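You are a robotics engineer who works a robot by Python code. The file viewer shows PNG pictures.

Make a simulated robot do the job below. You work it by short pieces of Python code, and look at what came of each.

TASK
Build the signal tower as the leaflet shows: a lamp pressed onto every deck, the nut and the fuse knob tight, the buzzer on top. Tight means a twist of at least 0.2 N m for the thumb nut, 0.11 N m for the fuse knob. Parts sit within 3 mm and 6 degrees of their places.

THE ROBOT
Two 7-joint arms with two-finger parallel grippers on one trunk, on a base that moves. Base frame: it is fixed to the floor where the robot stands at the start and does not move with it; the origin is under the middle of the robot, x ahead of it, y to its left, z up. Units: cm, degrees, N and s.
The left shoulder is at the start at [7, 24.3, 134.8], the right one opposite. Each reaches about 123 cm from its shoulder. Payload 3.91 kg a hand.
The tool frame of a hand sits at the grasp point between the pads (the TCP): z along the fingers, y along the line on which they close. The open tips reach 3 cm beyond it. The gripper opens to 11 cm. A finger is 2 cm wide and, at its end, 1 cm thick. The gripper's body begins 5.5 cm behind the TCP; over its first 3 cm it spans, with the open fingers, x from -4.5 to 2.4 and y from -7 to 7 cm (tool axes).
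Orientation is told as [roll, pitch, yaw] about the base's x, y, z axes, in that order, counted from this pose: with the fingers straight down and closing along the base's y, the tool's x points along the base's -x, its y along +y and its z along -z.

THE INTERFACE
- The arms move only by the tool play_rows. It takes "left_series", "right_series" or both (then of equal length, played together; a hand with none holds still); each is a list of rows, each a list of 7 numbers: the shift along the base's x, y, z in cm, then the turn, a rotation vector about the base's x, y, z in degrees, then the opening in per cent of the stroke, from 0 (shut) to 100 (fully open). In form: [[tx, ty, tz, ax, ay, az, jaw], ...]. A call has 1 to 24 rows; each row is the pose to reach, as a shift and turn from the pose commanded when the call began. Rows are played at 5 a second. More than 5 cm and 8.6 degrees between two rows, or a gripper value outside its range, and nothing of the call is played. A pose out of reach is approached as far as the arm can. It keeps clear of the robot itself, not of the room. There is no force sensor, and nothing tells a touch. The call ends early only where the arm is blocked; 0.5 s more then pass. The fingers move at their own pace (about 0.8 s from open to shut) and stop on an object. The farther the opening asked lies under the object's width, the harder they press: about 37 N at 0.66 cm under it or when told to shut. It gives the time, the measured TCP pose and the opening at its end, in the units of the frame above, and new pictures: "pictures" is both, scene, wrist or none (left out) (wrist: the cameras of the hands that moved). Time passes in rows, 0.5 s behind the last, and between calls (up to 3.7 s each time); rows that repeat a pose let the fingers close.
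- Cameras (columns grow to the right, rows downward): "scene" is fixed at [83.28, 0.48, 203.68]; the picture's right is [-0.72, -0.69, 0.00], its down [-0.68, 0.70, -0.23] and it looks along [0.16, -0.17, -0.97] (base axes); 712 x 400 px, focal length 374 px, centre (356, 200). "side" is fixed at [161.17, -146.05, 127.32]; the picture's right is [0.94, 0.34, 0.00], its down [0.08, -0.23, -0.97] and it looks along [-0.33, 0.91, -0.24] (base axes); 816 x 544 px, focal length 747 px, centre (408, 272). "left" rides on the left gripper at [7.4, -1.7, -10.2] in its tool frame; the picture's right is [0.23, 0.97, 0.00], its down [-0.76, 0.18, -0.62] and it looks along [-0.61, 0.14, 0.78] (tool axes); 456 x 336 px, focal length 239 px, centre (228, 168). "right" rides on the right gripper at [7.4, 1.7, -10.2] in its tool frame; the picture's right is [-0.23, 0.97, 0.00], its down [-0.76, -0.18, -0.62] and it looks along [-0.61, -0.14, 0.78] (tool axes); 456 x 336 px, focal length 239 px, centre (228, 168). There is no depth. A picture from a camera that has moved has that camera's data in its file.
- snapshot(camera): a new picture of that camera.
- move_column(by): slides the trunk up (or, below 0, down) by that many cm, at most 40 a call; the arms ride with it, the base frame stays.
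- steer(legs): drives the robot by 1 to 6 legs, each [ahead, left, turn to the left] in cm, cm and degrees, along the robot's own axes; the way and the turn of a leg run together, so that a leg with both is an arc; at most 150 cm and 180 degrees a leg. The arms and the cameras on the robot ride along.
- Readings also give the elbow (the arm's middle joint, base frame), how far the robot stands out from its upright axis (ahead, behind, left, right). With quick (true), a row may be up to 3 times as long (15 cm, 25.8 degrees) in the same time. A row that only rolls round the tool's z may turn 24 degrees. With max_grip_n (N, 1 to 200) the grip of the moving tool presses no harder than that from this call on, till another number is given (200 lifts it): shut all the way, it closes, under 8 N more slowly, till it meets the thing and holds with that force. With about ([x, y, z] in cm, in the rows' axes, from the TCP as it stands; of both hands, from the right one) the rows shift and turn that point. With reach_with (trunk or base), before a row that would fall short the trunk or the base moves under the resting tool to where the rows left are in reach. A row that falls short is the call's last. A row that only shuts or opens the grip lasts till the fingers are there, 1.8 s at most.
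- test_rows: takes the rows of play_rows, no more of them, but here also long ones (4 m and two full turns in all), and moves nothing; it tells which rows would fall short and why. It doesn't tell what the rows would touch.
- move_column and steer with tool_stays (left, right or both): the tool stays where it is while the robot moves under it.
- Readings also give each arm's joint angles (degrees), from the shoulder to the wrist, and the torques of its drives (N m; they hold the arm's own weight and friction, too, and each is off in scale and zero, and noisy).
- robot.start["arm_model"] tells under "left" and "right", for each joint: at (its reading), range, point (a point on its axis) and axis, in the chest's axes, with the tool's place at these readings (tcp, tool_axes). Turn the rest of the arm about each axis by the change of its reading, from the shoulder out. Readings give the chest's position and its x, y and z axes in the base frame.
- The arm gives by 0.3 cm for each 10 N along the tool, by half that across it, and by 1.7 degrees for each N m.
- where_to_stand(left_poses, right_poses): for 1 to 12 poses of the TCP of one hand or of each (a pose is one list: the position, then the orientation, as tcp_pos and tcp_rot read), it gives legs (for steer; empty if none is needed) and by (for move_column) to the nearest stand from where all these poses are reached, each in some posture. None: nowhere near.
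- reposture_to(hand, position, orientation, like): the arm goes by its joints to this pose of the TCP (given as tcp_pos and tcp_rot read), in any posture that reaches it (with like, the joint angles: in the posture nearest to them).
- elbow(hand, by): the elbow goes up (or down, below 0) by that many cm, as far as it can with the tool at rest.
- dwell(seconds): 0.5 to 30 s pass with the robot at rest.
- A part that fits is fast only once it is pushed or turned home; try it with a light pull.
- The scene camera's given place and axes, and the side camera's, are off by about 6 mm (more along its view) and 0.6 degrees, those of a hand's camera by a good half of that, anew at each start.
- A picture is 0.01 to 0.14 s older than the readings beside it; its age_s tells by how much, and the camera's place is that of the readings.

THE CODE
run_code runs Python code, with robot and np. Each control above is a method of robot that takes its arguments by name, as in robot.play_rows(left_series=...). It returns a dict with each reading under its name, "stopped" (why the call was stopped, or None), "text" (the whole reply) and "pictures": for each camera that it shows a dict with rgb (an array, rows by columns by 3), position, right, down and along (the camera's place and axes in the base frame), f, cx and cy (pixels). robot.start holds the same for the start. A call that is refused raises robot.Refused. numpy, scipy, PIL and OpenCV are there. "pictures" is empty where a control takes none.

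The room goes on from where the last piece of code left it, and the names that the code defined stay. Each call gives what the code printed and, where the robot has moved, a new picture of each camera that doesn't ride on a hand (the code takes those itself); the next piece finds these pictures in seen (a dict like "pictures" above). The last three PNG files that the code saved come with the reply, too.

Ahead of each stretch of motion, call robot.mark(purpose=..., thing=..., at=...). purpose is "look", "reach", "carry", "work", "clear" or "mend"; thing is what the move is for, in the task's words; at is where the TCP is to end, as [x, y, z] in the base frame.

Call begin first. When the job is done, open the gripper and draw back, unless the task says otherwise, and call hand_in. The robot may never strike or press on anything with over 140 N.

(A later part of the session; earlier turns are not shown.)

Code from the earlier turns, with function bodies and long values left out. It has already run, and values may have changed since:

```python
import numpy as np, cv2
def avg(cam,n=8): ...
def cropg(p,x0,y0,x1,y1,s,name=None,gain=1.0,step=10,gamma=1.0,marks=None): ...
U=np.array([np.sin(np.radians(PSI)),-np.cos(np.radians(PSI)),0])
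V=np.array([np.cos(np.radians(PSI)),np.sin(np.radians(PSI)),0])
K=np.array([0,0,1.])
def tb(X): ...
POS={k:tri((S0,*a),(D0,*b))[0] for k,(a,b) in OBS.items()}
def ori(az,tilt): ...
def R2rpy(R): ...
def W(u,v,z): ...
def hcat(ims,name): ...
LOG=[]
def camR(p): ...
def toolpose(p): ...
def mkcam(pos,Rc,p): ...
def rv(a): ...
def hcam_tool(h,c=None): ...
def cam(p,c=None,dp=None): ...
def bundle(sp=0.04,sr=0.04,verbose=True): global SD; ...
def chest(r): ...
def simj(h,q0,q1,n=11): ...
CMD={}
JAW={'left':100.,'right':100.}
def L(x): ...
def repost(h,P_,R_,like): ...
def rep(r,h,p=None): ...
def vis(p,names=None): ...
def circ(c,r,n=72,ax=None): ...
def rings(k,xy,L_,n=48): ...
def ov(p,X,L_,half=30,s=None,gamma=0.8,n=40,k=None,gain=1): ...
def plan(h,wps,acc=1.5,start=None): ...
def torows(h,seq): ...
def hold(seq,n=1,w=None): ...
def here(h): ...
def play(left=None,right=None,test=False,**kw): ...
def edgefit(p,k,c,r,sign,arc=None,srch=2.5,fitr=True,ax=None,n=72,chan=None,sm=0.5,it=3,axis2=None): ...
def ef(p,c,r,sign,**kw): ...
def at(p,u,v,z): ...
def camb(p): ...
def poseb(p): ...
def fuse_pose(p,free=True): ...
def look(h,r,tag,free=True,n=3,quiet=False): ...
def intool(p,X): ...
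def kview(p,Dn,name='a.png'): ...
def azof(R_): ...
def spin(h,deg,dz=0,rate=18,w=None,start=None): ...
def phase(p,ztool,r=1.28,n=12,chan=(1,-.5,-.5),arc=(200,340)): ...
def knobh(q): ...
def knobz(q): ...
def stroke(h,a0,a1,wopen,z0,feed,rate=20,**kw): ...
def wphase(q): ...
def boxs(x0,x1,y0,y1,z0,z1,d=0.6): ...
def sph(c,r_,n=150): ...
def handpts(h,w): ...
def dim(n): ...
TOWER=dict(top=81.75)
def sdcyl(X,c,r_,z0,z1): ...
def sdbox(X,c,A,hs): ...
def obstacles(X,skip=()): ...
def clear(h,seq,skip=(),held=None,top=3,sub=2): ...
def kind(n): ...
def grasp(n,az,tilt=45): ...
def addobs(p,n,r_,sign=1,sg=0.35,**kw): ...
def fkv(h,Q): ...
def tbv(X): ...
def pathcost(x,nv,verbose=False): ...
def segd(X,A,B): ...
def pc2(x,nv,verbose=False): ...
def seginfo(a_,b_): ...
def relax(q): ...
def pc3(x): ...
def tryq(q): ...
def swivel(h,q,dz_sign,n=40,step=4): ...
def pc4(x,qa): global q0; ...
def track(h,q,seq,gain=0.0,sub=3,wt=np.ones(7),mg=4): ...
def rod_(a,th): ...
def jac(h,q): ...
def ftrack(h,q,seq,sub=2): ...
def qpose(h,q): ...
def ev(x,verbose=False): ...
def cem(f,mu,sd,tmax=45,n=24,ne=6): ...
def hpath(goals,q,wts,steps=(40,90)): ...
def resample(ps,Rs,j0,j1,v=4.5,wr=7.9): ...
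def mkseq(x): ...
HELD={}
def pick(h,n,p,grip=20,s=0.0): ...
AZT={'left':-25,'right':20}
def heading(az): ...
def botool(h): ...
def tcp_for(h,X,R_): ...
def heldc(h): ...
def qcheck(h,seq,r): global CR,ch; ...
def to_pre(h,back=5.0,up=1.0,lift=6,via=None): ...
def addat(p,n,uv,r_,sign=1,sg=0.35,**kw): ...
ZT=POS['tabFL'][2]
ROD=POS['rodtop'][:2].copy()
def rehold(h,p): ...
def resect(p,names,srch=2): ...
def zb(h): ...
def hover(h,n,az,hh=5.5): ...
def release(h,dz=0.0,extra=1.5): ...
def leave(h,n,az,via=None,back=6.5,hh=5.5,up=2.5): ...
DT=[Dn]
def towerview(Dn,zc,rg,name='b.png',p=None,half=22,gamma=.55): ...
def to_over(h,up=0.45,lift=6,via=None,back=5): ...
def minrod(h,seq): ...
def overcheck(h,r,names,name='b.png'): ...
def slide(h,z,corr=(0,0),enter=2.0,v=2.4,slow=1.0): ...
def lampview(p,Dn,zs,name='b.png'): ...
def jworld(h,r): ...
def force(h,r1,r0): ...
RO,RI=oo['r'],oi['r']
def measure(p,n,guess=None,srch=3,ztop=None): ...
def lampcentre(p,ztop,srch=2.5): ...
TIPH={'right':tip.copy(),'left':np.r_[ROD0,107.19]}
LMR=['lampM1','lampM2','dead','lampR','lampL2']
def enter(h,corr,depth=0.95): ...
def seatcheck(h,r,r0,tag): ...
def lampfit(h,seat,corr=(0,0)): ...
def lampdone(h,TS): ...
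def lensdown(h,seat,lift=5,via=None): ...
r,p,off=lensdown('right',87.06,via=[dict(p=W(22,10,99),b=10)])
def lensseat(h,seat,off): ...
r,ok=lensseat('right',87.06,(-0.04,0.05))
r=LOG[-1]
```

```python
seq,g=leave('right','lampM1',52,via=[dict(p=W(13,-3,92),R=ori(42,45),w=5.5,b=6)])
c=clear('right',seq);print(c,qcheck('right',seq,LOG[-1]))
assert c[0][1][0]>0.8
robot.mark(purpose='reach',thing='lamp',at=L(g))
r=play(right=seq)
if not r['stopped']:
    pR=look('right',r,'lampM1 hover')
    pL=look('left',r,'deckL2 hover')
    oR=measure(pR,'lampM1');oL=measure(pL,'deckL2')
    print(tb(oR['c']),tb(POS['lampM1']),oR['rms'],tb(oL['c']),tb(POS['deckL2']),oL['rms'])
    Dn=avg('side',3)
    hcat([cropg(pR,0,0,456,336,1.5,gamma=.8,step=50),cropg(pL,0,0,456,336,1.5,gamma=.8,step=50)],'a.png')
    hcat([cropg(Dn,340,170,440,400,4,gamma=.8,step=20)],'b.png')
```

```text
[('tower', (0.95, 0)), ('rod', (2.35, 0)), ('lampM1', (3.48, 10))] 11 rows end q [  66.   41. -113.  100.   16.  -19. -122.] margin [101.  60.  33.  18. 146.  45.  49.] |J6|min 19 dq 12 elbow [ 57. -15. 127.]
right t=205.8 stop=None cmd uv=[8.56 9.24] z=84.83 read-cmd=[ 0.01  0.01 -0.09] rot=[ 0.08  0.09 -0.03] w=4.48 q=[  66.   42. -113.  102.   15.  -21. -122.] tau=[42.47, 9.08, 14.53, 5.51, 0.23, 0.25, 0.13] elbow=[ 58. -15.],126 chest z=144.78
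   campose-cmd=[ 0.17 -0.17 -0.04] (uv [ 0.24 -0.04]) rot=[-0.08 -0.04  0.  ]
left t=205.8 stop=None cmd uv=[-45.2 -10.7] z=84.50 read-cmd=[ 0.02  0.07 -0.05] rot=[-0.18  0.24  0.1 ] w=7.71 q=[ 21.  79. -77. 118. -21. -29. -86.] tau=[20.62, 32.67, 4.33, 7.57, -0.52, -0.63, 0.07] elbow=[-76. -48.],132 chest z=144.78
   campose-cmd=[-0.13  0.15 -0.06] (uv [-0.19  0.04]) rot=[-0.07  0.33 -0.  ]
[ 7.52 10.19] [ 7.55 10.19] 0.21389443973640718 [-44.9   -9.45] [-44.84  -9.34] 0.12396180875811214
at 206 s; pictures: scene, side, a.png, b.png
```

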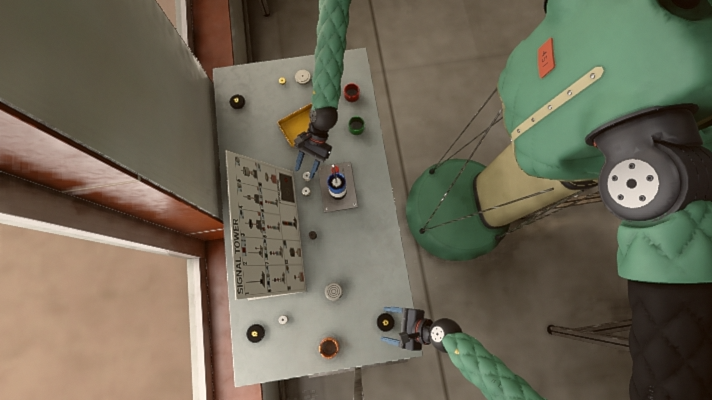

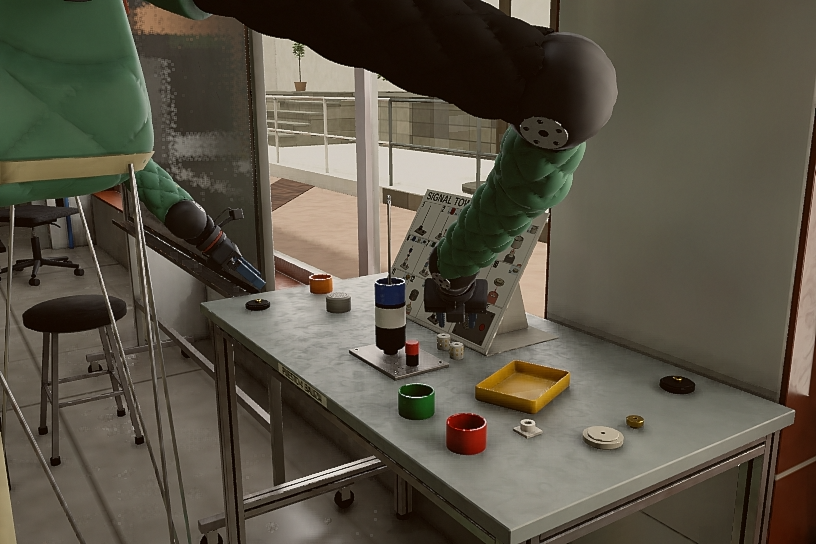

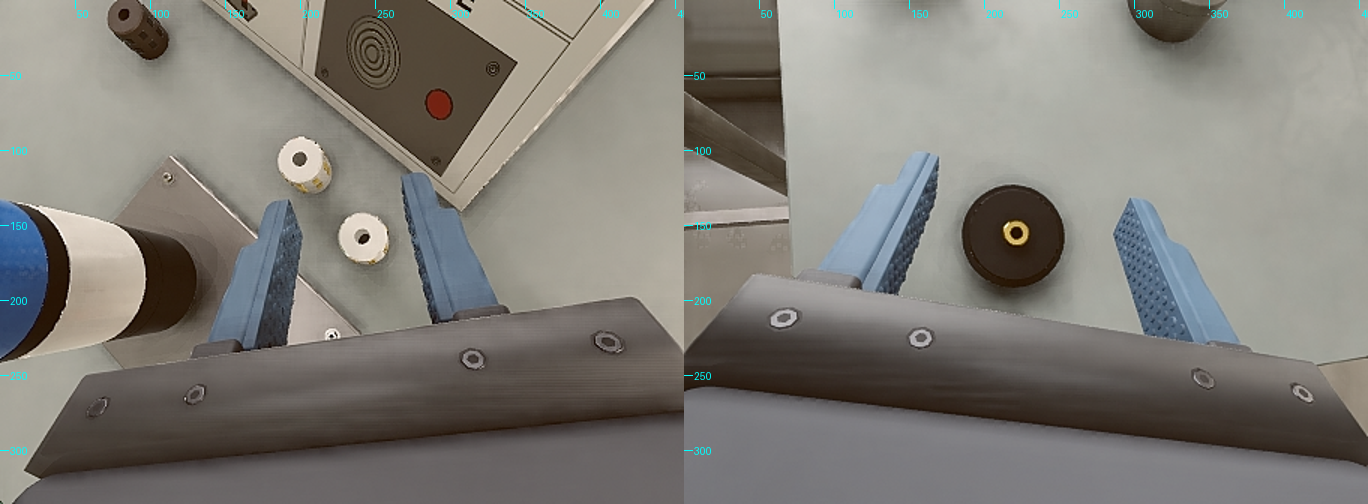

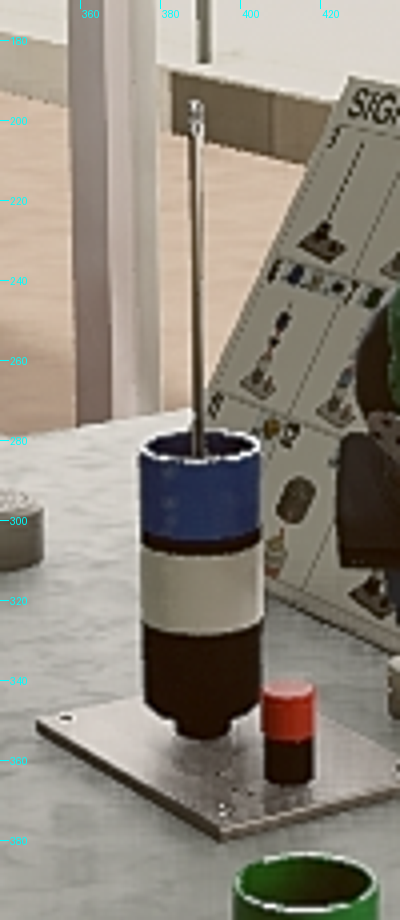

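```python
h='left'
robot.mark(purpose='reach',thing='deck',at=L(grasp('deckL2',-15)[0]))
r,p,o=pick(h,'deckL2',pL,grip=20)
hcat([ov(p,o['c'],[(.35,o['c'][2]),(2.85,ZT+.9)],70,n=36,s=5,gamma=.6)],'a.png')
seq=to_over(h,up=0.5,lift=6)
print(clear(h,seq[3:],held=heldc(h),skip=('rod',)),'rod',minrod(h,seq),qcheck(h,seq,r))
for s in seq: print(tb(s[0]),round(s[0][2],1))
```

```text
seen deckL2 [-44.9   -9.45] map [-44.84  -9.34] r 0.35 rms 0.12
[('orange', (13.4, 2)), ('buzzer', (13.73, 2)), ('leaflet', (25.29, 4))]
left t=208.6 stop=None cmd uv=[-45.2  -10.83] z=79.00 read-cmd=[-0.03  0.02 -0.03] rot=[-0.18  0.11  0.13] w=5.43 q=[ 19.  75. -78. 112. -28. -28. -81.] tau=[19.44, 33.09, 3.96, 6.16, -0.42, -1.0, -0.23] elbow=[-75. -47.],129 chest z=144.81
   campose-cmd=[-0.01 -0.02  0.11] (uv [ 0.   -0.02]) rot=[-0.11  0.12  0.04]
in tool [0.2  0.01 1.85] rel corner (fwd,left,up) [ 0.04 -0.01  1.66] uv [233.85 139.39] rms 0.13
[('table', (4.06, 0)), ('buzzer', (12.68, 2)), ('orange', (13.69, 0))] rod 1.38 19 rows end q [  51.   39.  -77.  132.   19.  -78. -117.] margin [ 87.  62.  67.   5. 139.  35.  55.] |J6|min 28 dq 5 elbow [-56. -19. 117.]
[-45.2  -10.83] 79.8
[-45.2  -10.83] 81.2
[-45.19 -10.83] 84.0
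[-44.03 -10.69] 87.2
[-40.66 -10.3 ] 89.7
[-36.83  -9.85] 91.9
[-33.01  -9.4 ] 94.2
[-29.18  -8.96] 96.4
[-25.36  -8.51] 98.6
[-21.53  -8.06] 100.9
[-17.7   -7.62] 103.1
[-13.88  -7.17] 105.4
[-10.05  -6.72] 107.6
[-6.27 -6.28] 109.8
[-3.36 -5.63] 111.4
[-1.77 -3.86] 111.7
[-0.88 -1.97] 111.6
[-0.59 -1.34] 111.2
[-0.58 -1.33] 110.7
at 209 s; pictures: scene, side, a.png
```

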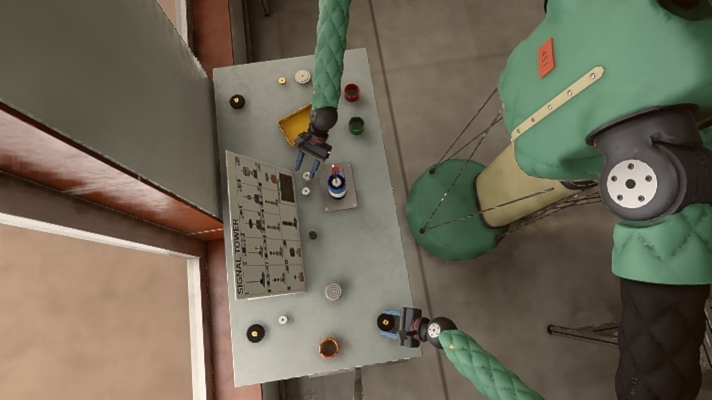

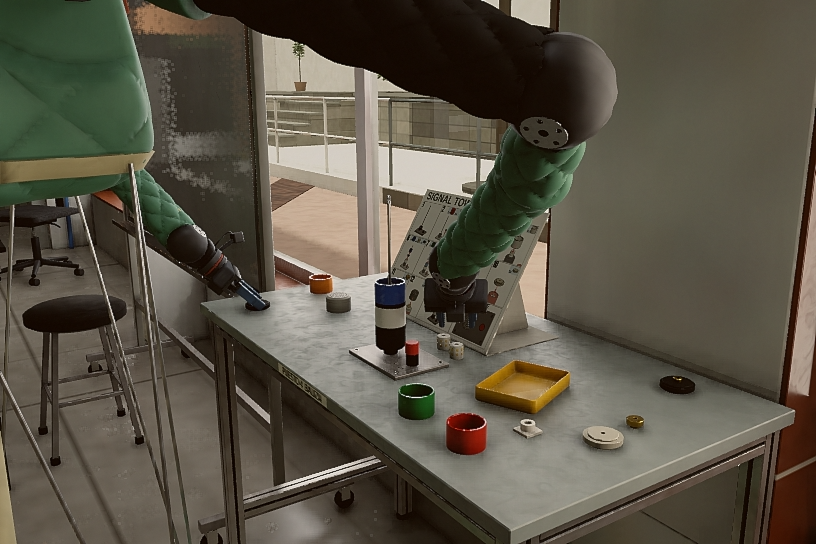

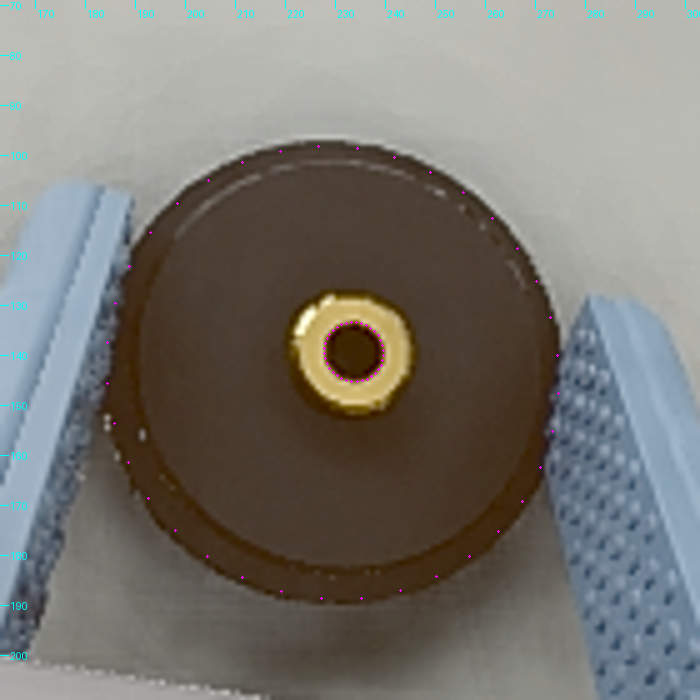

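```python
from scipy.spatial import cKDTree
def handgap(h,seq):
    o='left' if h=='right' else 'right';t,Rt=CMD[o];T=cKDTree(handpts(o,max(JAW[o]*.11,2.5))@Rt.T+t)
    return round(min(T.query(handpts(h,max(j*.11,5.8))@R_.T+q)[0].min() for q,R_,j in seq),1)
R_=ori(-25,45);low=[(tcp_for(h,np.r_[ROD,z],R_),R_,7.4/.11) for z in (90.6,93,96,100)]
print(handgap(h,seq+low))
robot.mark(purpose='carry',thing='deck',at=L(low[0][0]))
r=play(left=seq)
p,bb=overcheck(h,r,['cap','nut','dead','deckR1','lampM2','lampM1'])
print(tb(TIPH[h])-tb(bb))
```

```text
4.5
left t=213.5 stop=None cmd uv=[-0.58 -1.33] z=110.72 read-cmd=[-0.01  0.11 -0.12] rot=[ 0.  -0.   0.2] w=5.43 q=[  50.   40.  -77.  134.   18.  -79. -117.] tau=[37.5, 6.69, 7.96, 8.23, -1.0, -0.4, -0.07] elbow=[-55. -19.],117 chest z=144.83
   campose-cmd=[-0.05 -0.08 -0.14] (uv [ 0.01 -0.09]) rot=[ 0.02 -0.05  0.18]
held uv now [233.87 139.19] at grip [233.85 139.39] rms 0.17 w 5.43
code22:20: RuntimeWarning: Mean of empty slice.
  return dict(c=c,r=r,uv=tuple(proj(k,c).round(2)),rms=float(np.sqrt((so.fun[:-3]**2).mean())),n=int(ok.sum()),E=E[ok])
numpy/_core/_methods.py:144: RuntimeWarning: invalid value encountered in scalar divide
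  ret = ret.dtype.type(ret / rcount)
resect 2 [-0.01  0.05 -0.05  0.01  0.01  0.01] [-0.1 -0.   0.  -0. ]
bottom by pose [ 0.01 -0.01] by landmarks [-0.03  0.02] 107.54 side px [388.74 190.17] rod [388.96 195.48]
[ 0.03 -0.02]
at 214 s; pictures: scene, side, b.png
```

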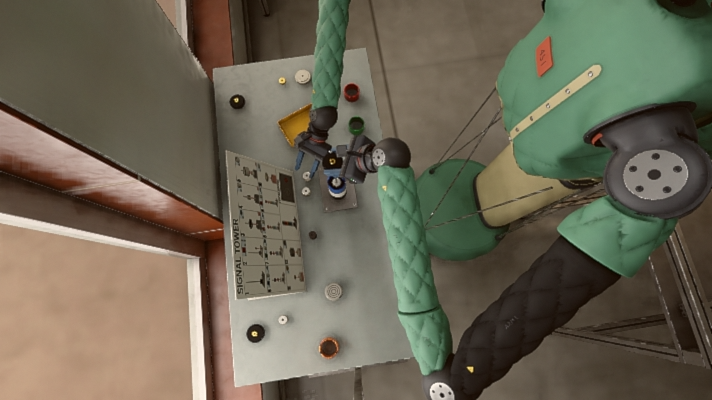

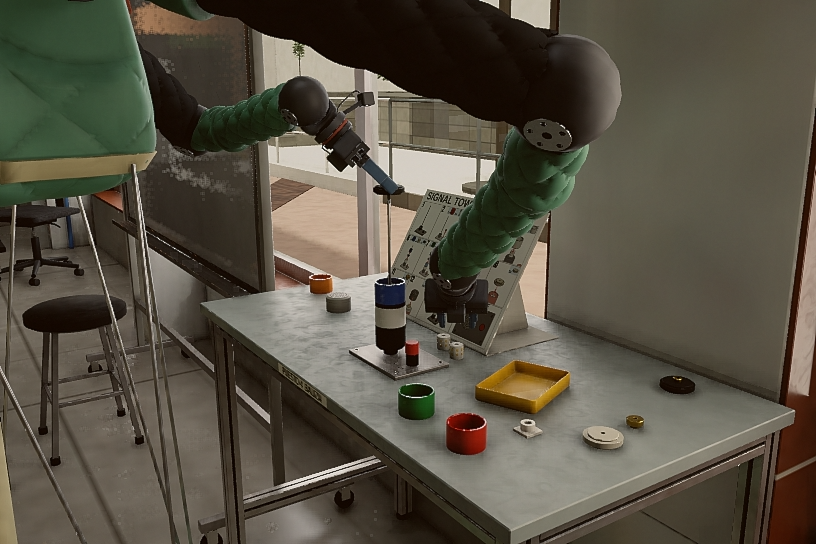

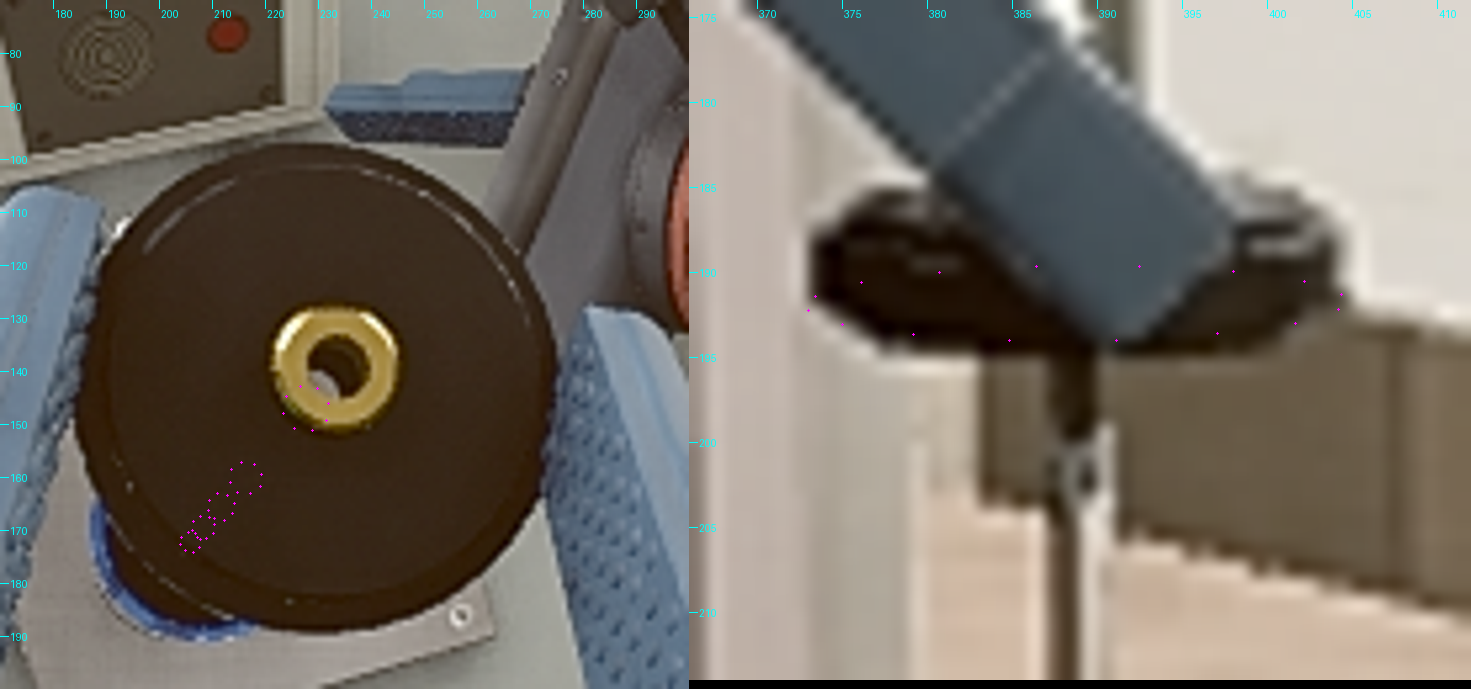

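```python
r,p,ok=enter(h,(0.02,-0.01))
if ok:
    seat=90.62
    t=CMD[h][0];dz=zb(h)-(seat+0.5)
    r=play(left=plan(h,[dict(p=t-K*(dz-1.5),v=2.3),dict(p=t-K*dz,v=0.9)],acc=1.0))
    if not r['stopped']:
        r0=r;p,z=seatcheck(h,r,r0,'deckL2 low')
        Dn=avg('side',3)
        hcat([cropg(p,170,70,300,210,5,gamma=.6,step=10),ov(Dn,np.r_[ROD,seat+.5],[(2.85,z+.25)],22,s=16,gamma=.6,n=16)],'a.png')
```

```text
left t=214.8 stop=None cmd uv=[-0.56 -1.34] z=109.77 read-cmd=[ 0.01 -0.18  0.03] rot=[ 0.  -0.   0.2] w=5.43 q=[  50.   40.  -78.  134.   17.  -78. -117.] tau=[38.38, 5.87, 7.66, 7.92, -1.06, -0.39, -0.01] elbow=[-56. -20.],117 chest z=144.83
   campose-cmd=[-0.29  0.04  0.02] (uv [-0.26 -0.14]) rot=[-0.02  0.04  0.16]
held uv now [233.89 139.18] at grip [233.85 139.39] rms 0.13 w 5.43
held back by -0.00 force [-0.91 -0.86  0.09] ok
left t=217.4 stop=None cmd uv=[-0.56 -1.34] z=94.17 read-cmd=[-0.03  0.    0.03] rot=[-0.06 -0.03  0.13] w=5.43 q=[  41.   39.  -83.  123.    4.  -66. -114.] tau=[34.58, 7.18, 7.36, 9.68, -0.87, -0.34, 0.03] elbow=[-55. -25.],112 chest z=144.83
   campose-cmd=[-0.08  0.02 -0.03] (uv [-0.07 -0.04]) rot=[0.03 0.04 0.19]
part bottom 91.09 shift px [ 0.11 -0.18] force [0. 0. 0.]
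at 217 s; pictures: scene, side, a.png
```

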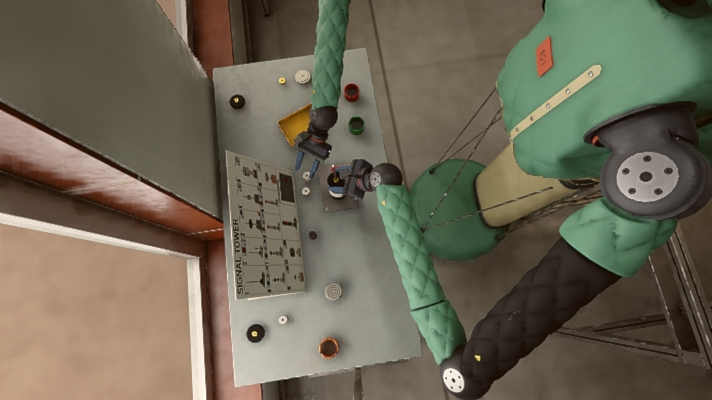

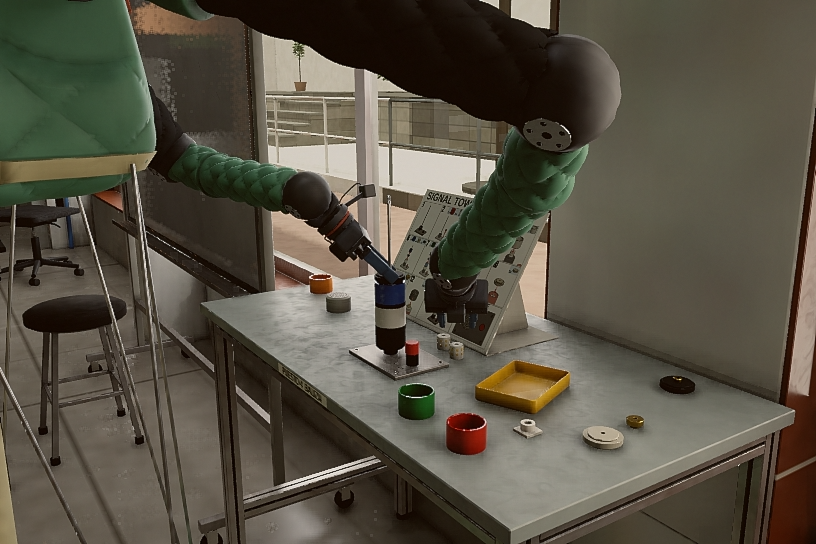

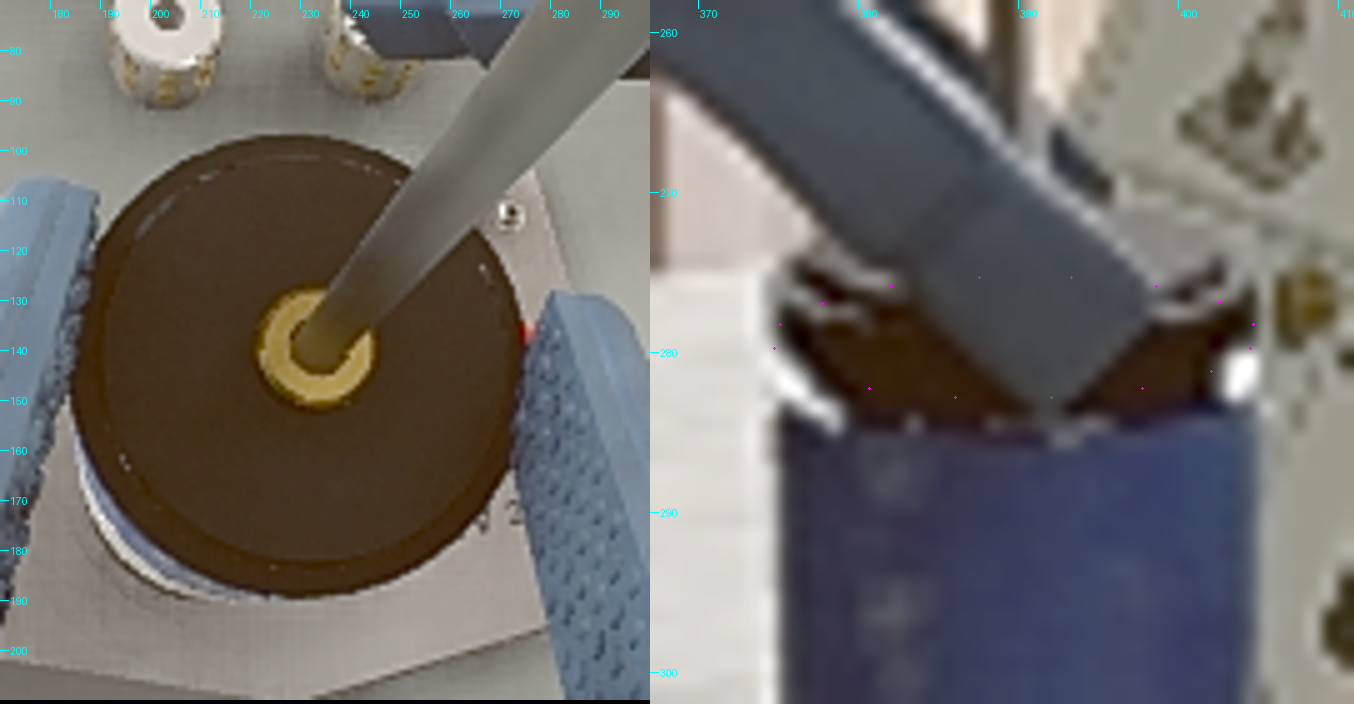

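```python
t=CMD[h][0];dz=zb(h)-(seat-0.25)
r=play(left=plan(h,[dict(p=t-K*dz,v=.3)]))
p,z=seatcheck(h,r,r0,'deckL2 seat')
Dn=avg('side',3)
hcat([cropg(p,170,70,300,210,5,gamma=.6,step=10),ov(Dn,np.r_[ROD,seat+.5],[(2.85,z+.25)],22,s=16,gamma=.6,n=16)],'a.png')
# candidates for the left hand's next part
for n,azs in(('lampL2',(-20,-30,-40)),('deckL3',(-10,-20,-30,-40))):
    for az in azs:
        seq,g=leave('left',n,az,via=[dict(p=W(-36,0,96),R=ori(az,45),b=8)])
        print(n,az,qcheck('left',seq,r),clear('left',seq,skip=('tower','rod')),clear('left',[(g,ori(az,45),(dim(n)[0]*2+1.6)/.11)],skip=(n,'table')))
```

```text
left t=218.3 stop=None cmd uv=[-0.56 -1.34] z=93.42 read-cmd=[-0.01 -0.05  0.33] rot=[ 0.19 -0.35  0.1 ] w=5.43 q=[  40.   39.  -83.  122.    4.  -66. -114.] tau=[29.9, 10.23, 2.97, 5.93, 0.33, -0.95, 0.03] elbow=[-55. -25.],112 chest z=144.89
   campose-cmd=[-0.15 -0.06  0.3 ] (uv [-0.08 -0.14]) rot=[ 0.15 -0.25  0.04]
part bottom 90.66 shift px [ 0.08 -0.17] force [1.57 0.87 8.91]
lampL2 -20 18 rows end q [  53.   56.  -89.   86.   33.  -20. -134.] margin [105.  62.  58.  15. 130.  48.  38.] |J6|min 20 dq 6 elbow [-67. -27. 125.] [('lampL2', (3.53, 17)), ('leaflet', (3.72, 15)), ('table', (6.07, 17))] [('leaflet', (3.86, 0)), ('orange', (4.18, 0)), ('deckL3', (4.19, 0))]
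lampL2 -30 18 rows end q [  64.   55. -105.   84.   52.   -9. -153.] margin [105.  62.  42.  15. 111.  48.  19.] |J6|min 9 dq 7 elbow [-66. -24. 129.] [('lampL2', (3.53, 17)), ('leaflet', (3.71, 15)), ('table', (6.07, 17))] [('deckL3', (3.87, 0)), ('orange', (4.19, 0)), ('prop', (4.86, 0))]
lampL2 -40 18 rows end q [  88.   43. -148.   81.   77.   15. -161.] margin [78. 62. -3. 15. 85. 48. -4.] |J6|min 0 dq 21 elbow [-60. -13. 140.] [('lampL2', (3.53, 17)), ('leaflet', (3.88, 15)), ('table', (6.07, 17))] [('deckL3', (3.68, 0)), ('orange', (4.27, 0)), ('prop', (4.96, 0))]
deckL3 -10 20 rows end q [  55.   48.  -87.   73.   38.  -22. -134.] margin [104.  62.  60.  14. 126.  48.  38.] |J6|min 22 dq 7 elbow [-62. -22. 123.] [('deckL3', (3.92, 19)), ('leaflet', (4.4, 15)), ('table', (5.72, 19))] [('lampL2', (1.48, 0)), ('prop', (6.23, 0)), ('leaflet', (6.42, 0))]
deckL3 -20 20 rows end q [  64.   48. -103.   70.   59.  -11. -152.] margin [105.  62.  44.  15. 105.  48.  20.] |J6|min 11 dq 8 elbow [-62. -19. 127.] [('deckL3', (3.92, 19)), ('leaflet', (4.26, 15)), ('table', (5.72, 19))] [('lampL2', (2.67, 0)), ('wall', (6.13, 0)), ('prop', (6.21, 0))]
deckL3 -30 20 rows end q [  85.   37. -147.   67.   74.   14. -145.] margin [82. 60. -1. 15. 86. 48.  3.] |J6|min 3 dq 22 elbow [-55. -10. 138.] [('deckL3', (3.92, 19)), ('leaflet', (4.26, 15)), ('wall', (5.4, 19))] [('lampL2', (2.67, 0)), ('wall', (5.49, 0)), ('prop', (6.33, 0))]
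deckL3 -40 20 rows end q [  61.   47.  -95.   62.  131.  -21. -242.] margin [ 83.  62.  13.  15.  33.  48. -70.] |J6|min 1 dq 33 elbow [-61. -20. 125.] [('deckL3', (3.93, 19)), ('leaflet', (4.45, 15)), ('wall', (4.85, 19))] [('lampL2', (2.61, 0)), ('wall', (4.96, 0)), ('prop', (6.59, 0))]
at 218 s; pictures: scene, side, a.png
```

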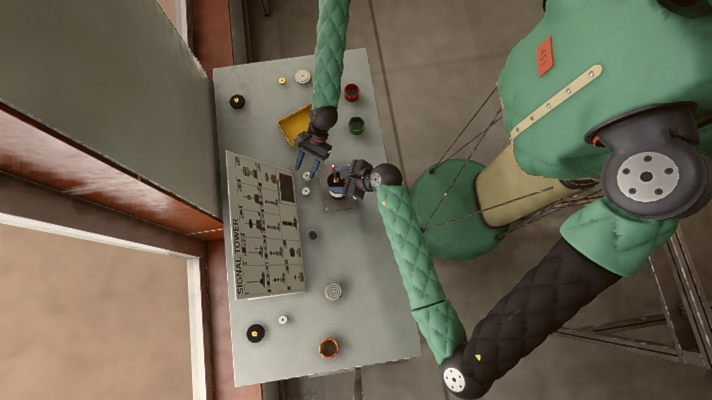

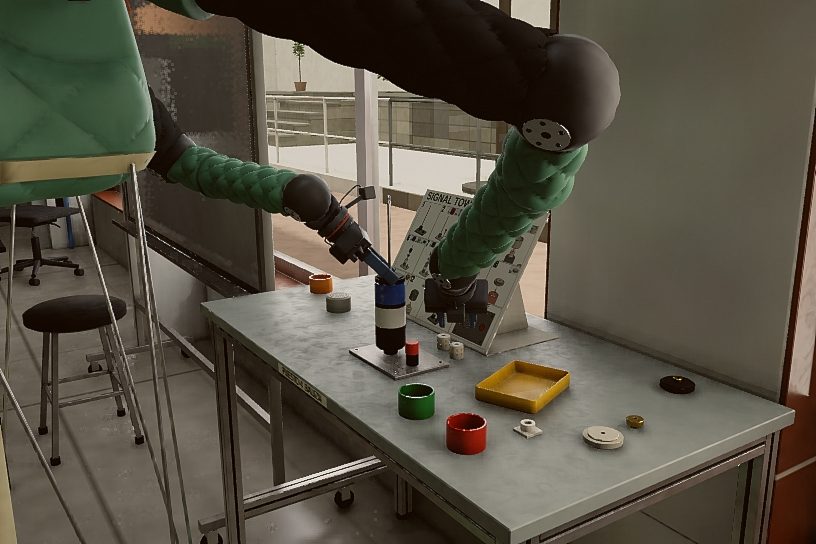

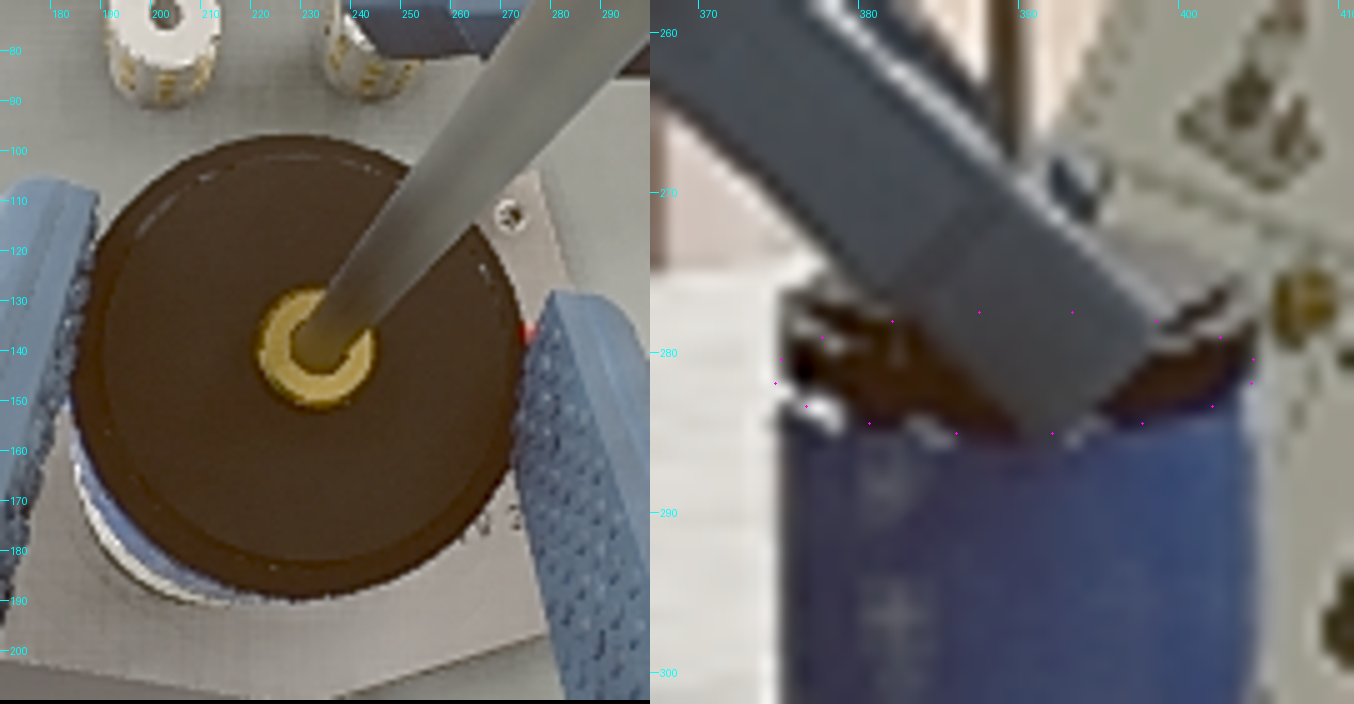

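```python
h='left';t,Rt=CMD[h];HELD.pop(h);TOWER['top']=90.66+0.95
robot.mark(purpose='clear',thing='deck',at=L(t-heading(-25)*6.5+K*2.5))
r=play(left=[(t+K*0.25,Rt,0.),(t+K*0.3,Rt,7.4/.11)])
seq,g=leave('left','lampL2',-18,via=[dict(p=W(-38,0,95),R=ori(-18,45),w=5,b=9)])
c=clear('left',seq);print(c,qcheck('left',seq,r),handgap('left',seq))
assert c[0][1][0]>0.7
robot.mark(purpose='reach',thing='lamp',at=L(g))
r=play(left=seq)
assert not r['stopped']
pL=look('left',r,'lampL2 hover')
h='right'
pR=look('right',r,'lampM1 hover')
oR=measure(pR,'lampM1');oL=measure(pL,'lampL2')
print(tb(oR['c']),tb(POS['lampM1']),oR['rms'],tb(oL['c']),tb(POS['lampL2']),oL['rms'])
Dn=avg('side',3)
hcat([cropg(pR,0,0,456,336,1.5,gamma=.8,step=50),cropg(pL,0,0,456,336,1.5,gamma=.8,step=50)],'a.png')
hcat([cropg(Dn,360,250,420,370,7,gamma=.6,step=20)],'b.png')
```

```text
[('tower', (0.85, 0)), ('rod', (2.33, 0)), ('lampL2', (3.53, 17))] 18 rows end q [  51.   56.  -87.   87.   30.  -21. -131.] margin [105.  62.  60.  14. 133.  47.  41.] |J6|min 21 dq 6 elbow [-67. -28. 124.] 5.4
left t=223.8 stop=None cmd uv=[-39.77  21.67] z=84.85 read-cmd=[ 0.03 -0.11 -0.08] rot=[-0.23 -0.04  0.09] w=4.46 q=[  51.   57.  -86.   89.   29.  -22. -130.] tau=[39.83, 17.98, 10.12, 4.14, -0.67, -0.37, 0.0] elbow=[-67. -28.],125 chest z=144.89
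   campose-cmd=[ 0.01 -0.09 -0.05] (uv [ 0.06 -0.06]) rot=[-0.3   0.05 -0.01]
right t=223.8 stop=None cmd uv=[8.56 9.24] z=84.83 read-cmd=[ 0.12  0.01 -0.17] rot=[ 0.1   0.03 -0.1 ] w=4.48 q=[  66.   42. -113.  102.   15.  -21. -122.] tau=[43.23, 9.38, 14.13, 8.12, 0.05, 0.18, 0.08] elbow=[ 58. -15.],126 chest z=144.89
   campose-cmd=[ 0.21 -0.2  -0.02] (uv [ 0.29 -0.03]) rot=[-0.06 -0.07 -0.04]
[ 7.52 10.19] [ 7.55 10.19] 0.1141104835491858 [-39.32  22.97] [-39.35  22.99] 0.10472530836073
at 224 s; pictures: scene, side, a.png, b.png
```

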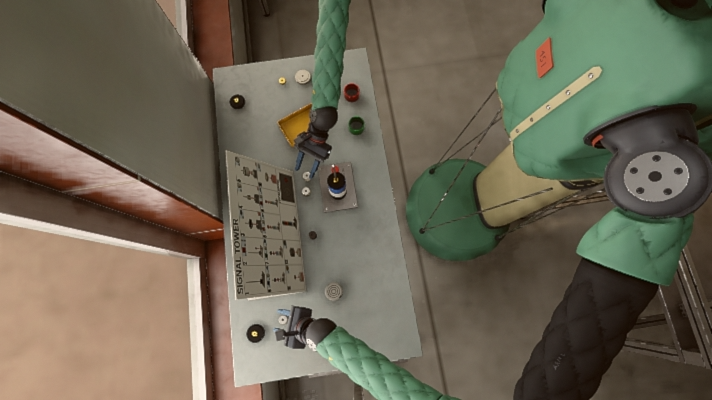

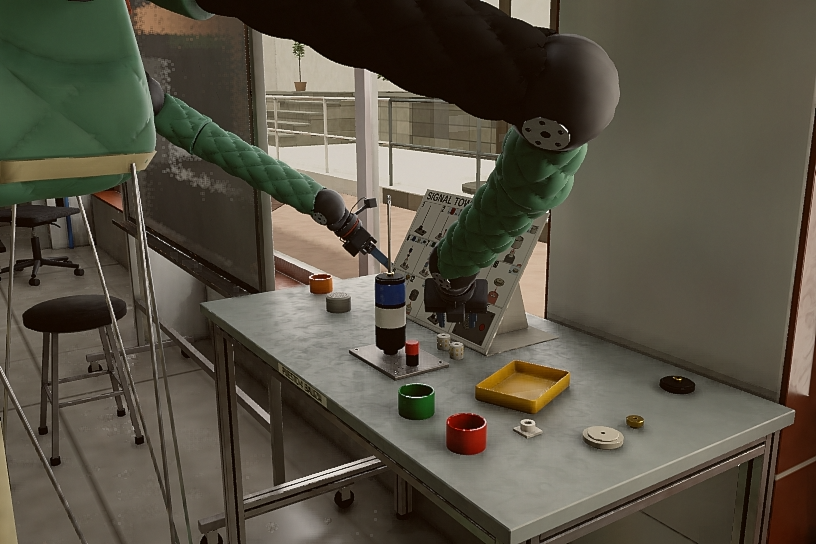

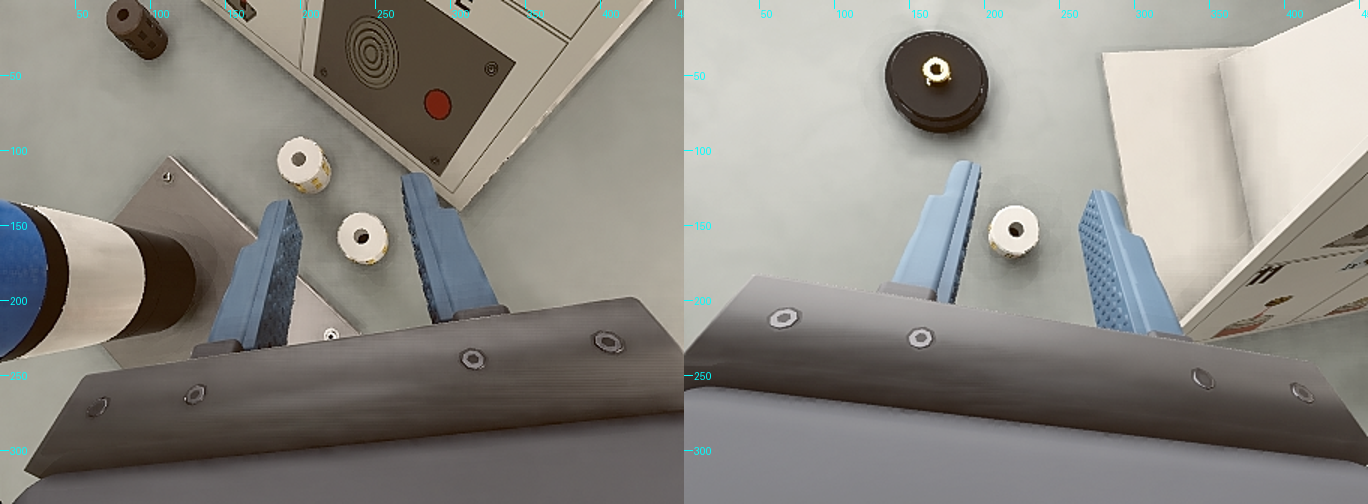

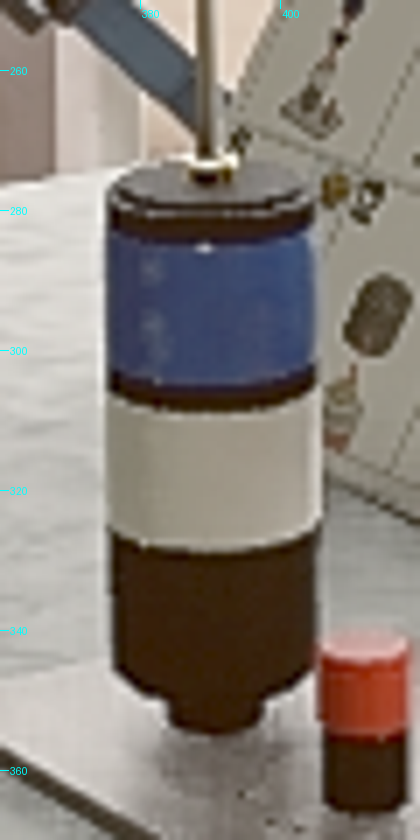

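```python
h='right'
robot.mark(purpose='reach',thing='lamp',at=L(grasp('lampM1',52)[0]))
r,p,o=pick(h,'lampM1',pR,grip=30)
Dn=avg('side',3)
hcat([ov(p,o['c'],[(.41,o['c'][2]),(1.25,o['c'][2])],60,n=36,s=5,gamma=.8),cropg(Dn,380,280,500,380,6,gamma=.6,step=20)],'a.png')
for via in (None,[dict(p=W(10,2,99),R=ori(38,45),b=6)]):
    seq=to_over(h,up=0.55,lift=6,via=via)
    print(clear(h,seq,held=heldc(h),skip=('rod','table','plate'),top=5),'rod',minrod(h,seq),qcheck(h,seq,r))
    print([(tuple(tb(s[0]).round(1)),round(s[0][2],1)) for s in seq])
```

```text
seen lampM1 [ 7.52 10.19] map [ 7.55 10.19] r 0.40 rms 0.11
[('knob', (1.05, 4)), ('plate', (1.41, 4)), ('leaflet', (2.09, 4))]
right t=226.1 stop=None cmd uv=[8.49 9.26] z=79.33 read-cmd=[ 0.02 -0.11  0.01] rot=[-0.31 -0.01 -0.03] w=2.51 q=[  61.   40. -111.   97.   11.  -19. -121.] tau=[41.32, 11.1, 11.75, 7.09, 0.37, 0.59, -0.22] elbow=[ 57. -16.],123 chest z=144.89
   campose-cmd=[ 0.25 -0.12  0.08] (uv [0.27 0.05]) rot=[-0.3  -0.11 -0.02]
in tool [ 0.48 -0.    1.55] rel corner (fwd,left,up) [0.03 0.   2.07] uv [230.87 145.1 ] rms 0.10
[('knob', (1.33, 0)), ('lampM2', (2.13, 0)), ('tower', (2.72, 5)), ('leaflet', (2.81, 0)), ('prop', (2.89, 0))] rod 1.36 14 rows end q [ 70.  38. -97. 133.  20. -78. -97.] margin [100.  61.  34.   7. 143.  35.  51.] |J6|min 18 dq 10 elbow [ 55. -12. 129.]
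[((np.float64(8.5), np.float64(9.3)), np.float64(80.2)), ((np.float64(8.5), np.float64(9.3)), np.float64(81.7)), ((np.float64(8.5), np.float64(9.2)), np.float64(84.7)), ((np.float64(8.2), np.float64(8.5)), np.float64(88.1)), ((np.float64(7.3), np.float64(6.5)), np.float64(91.9)), ((np.float64(6.4), np.float64(4.1)), np.float64(95.7)), ((np.float64(5.4), np.float64(1.7)), np.float64(99.5)), ((np.float64(4.5), np.float64(-0.6)), np.float64(103.4)), ((np.float64(3.5), np.float64(-3.0)), np.float64(107.2)), ((np.float64(2.7), np.float64(-5.0)), np.float64(110.5)), ((np.float64(1.6), np.float64(-4.2)), np.float64(112.1)), ((np.float64(0.8), np.float64(-2.2)), np.float64(112.0)), ((np.float64(0.6), np.float64(-1.4)), np.float64(111.6)), ((np.float64(0.5), np.float64(-1.4)), np.float64(111.1))]
[('knob', (1.32, 0)), ('lampM2', (2.13, 0)), ('leaflet', (2.79, 0)), ('prop', (2.87, 0)), ('tower', (4.65, 3))] rod 1.41 15 rows end q [ 70.  38. -98. 133.  20. -78. -97.] margin [ 99.  61.  33.   6. 143.  35.  51.] |J6|min 18 dq 10 elbow [ 55. -12. 130.]
[((np.float64(8.5), np.float64(9.3)), np.float64(80.1)), ((np.float64(8.5), np.float64(9.3)), np.float64(81.5)), ((np.float64(8.5), np.float64(9.3)), np.float64(84.1)), ((np.float64(8.6), np.float64(8.7)), np.float64(87.4)), ((np.float64(9.0), np.float64(7.0)), np.float64(91.0)), ((np.float64(9.4), np.float64(4.7)), np.float64(94.7)), ((np.float64(9.3), np.float64(2.4)), np.float64(98.3)), ((np.float64(8.2), np.float64(0.2)), np.float64(101.9)), ((np.float64(6.3), np.float64(-1.8)), np.float64(105.3)), ((np.float64(4.4), np.float64(-3.9)), np.float64(108.6)), ((np.float64(2.8), np.float64(-5.3)), np.float64(111.2)), ((np.float64(1.4), np.float64(-3.9)), np.float64(112.1)), ((np.float64(0.8), np.float64(-2.0)), np.float64(111.9)), ((np.float64(0.5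), np.float64(-1.4)), np.float64(111.6)), ((np.float64(0.5), np.float64(-1.4)), np.float64(111.1))]
at 226 s; pictures: scene, side, a.png
```

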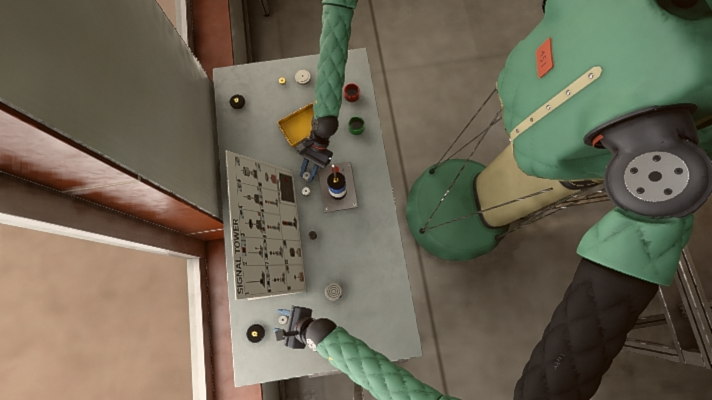

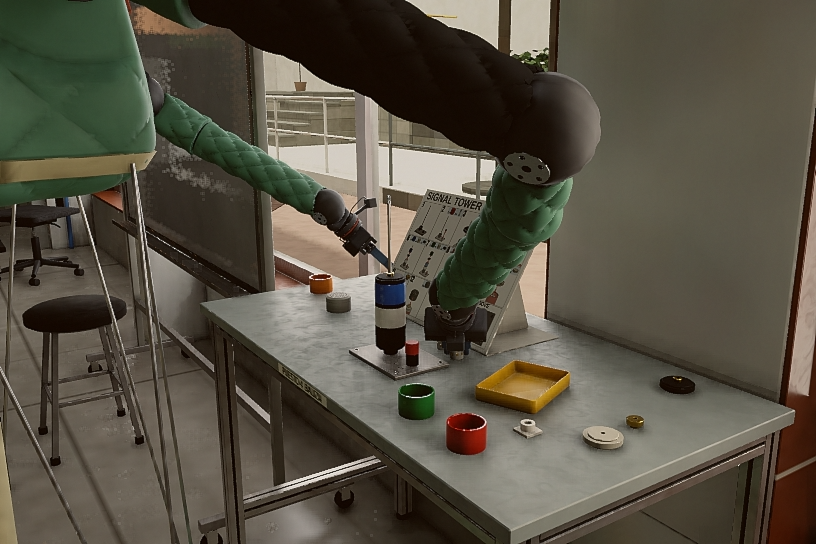

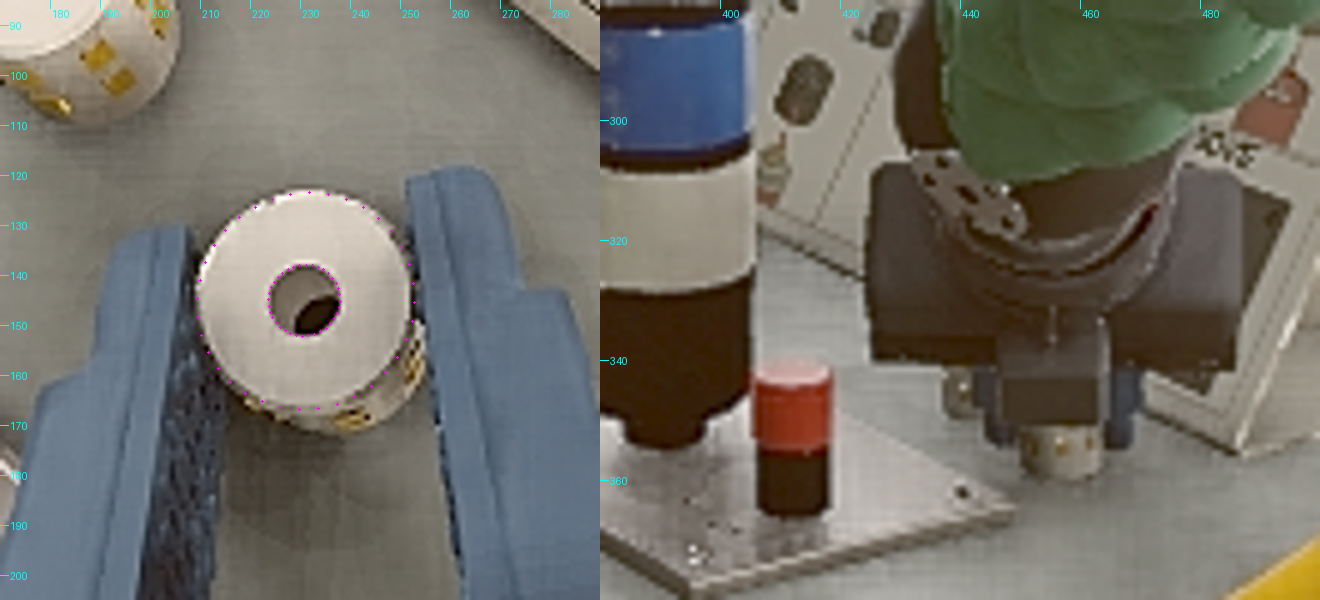

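```python
seat=90.66+1.25
robot.mark(purpose='carry',thing='lamp',at=L(tcp_for(h,np.r_[ROD,seat],ori(20,45))))
r=play(right=seq)
p,bb=overcheck(h,r,LMR)
print(tb(TIPH[h])-tb(bb))
```

```text
right t=229.4 stop=None cmd uv=[ 0.55 -1.41] z=111.09 read-cmd=[-0.06 -0.07  0.07] rot=[-0.07  0.1   0.17] w=2.51 q=[ 70.  38. -97. 134.  20. -79. -97.] tau=[40.31, 4.87, 12.95, 7.6, -0.47, -0.03, -0.07] elbow=[ 55. -11.],129 chest z=144.7
   campose-cmd=[ 0.2  -0.12  0.16] (uv [0.23 0.03]) rot=[-0.19  0.1   0.12]
held uv now [230.94 145.16] at grip [230.87 145.1 ] rms 0.21 w 2.51
resect 3 [-0.01  0.01  0.03 -0.   -0.    0.01] [ 0.2  0.  -0.2 -0.1 -0.   0.1]
bottom by pose [ 0.16 -0.04] by landmarks [ 0.15 -0.04] 107.78 side px [388.9  189.01] rod [388.96 195.48]
[-0.08  0.06]
at 229 s; pictures: scene, side, b.png
```

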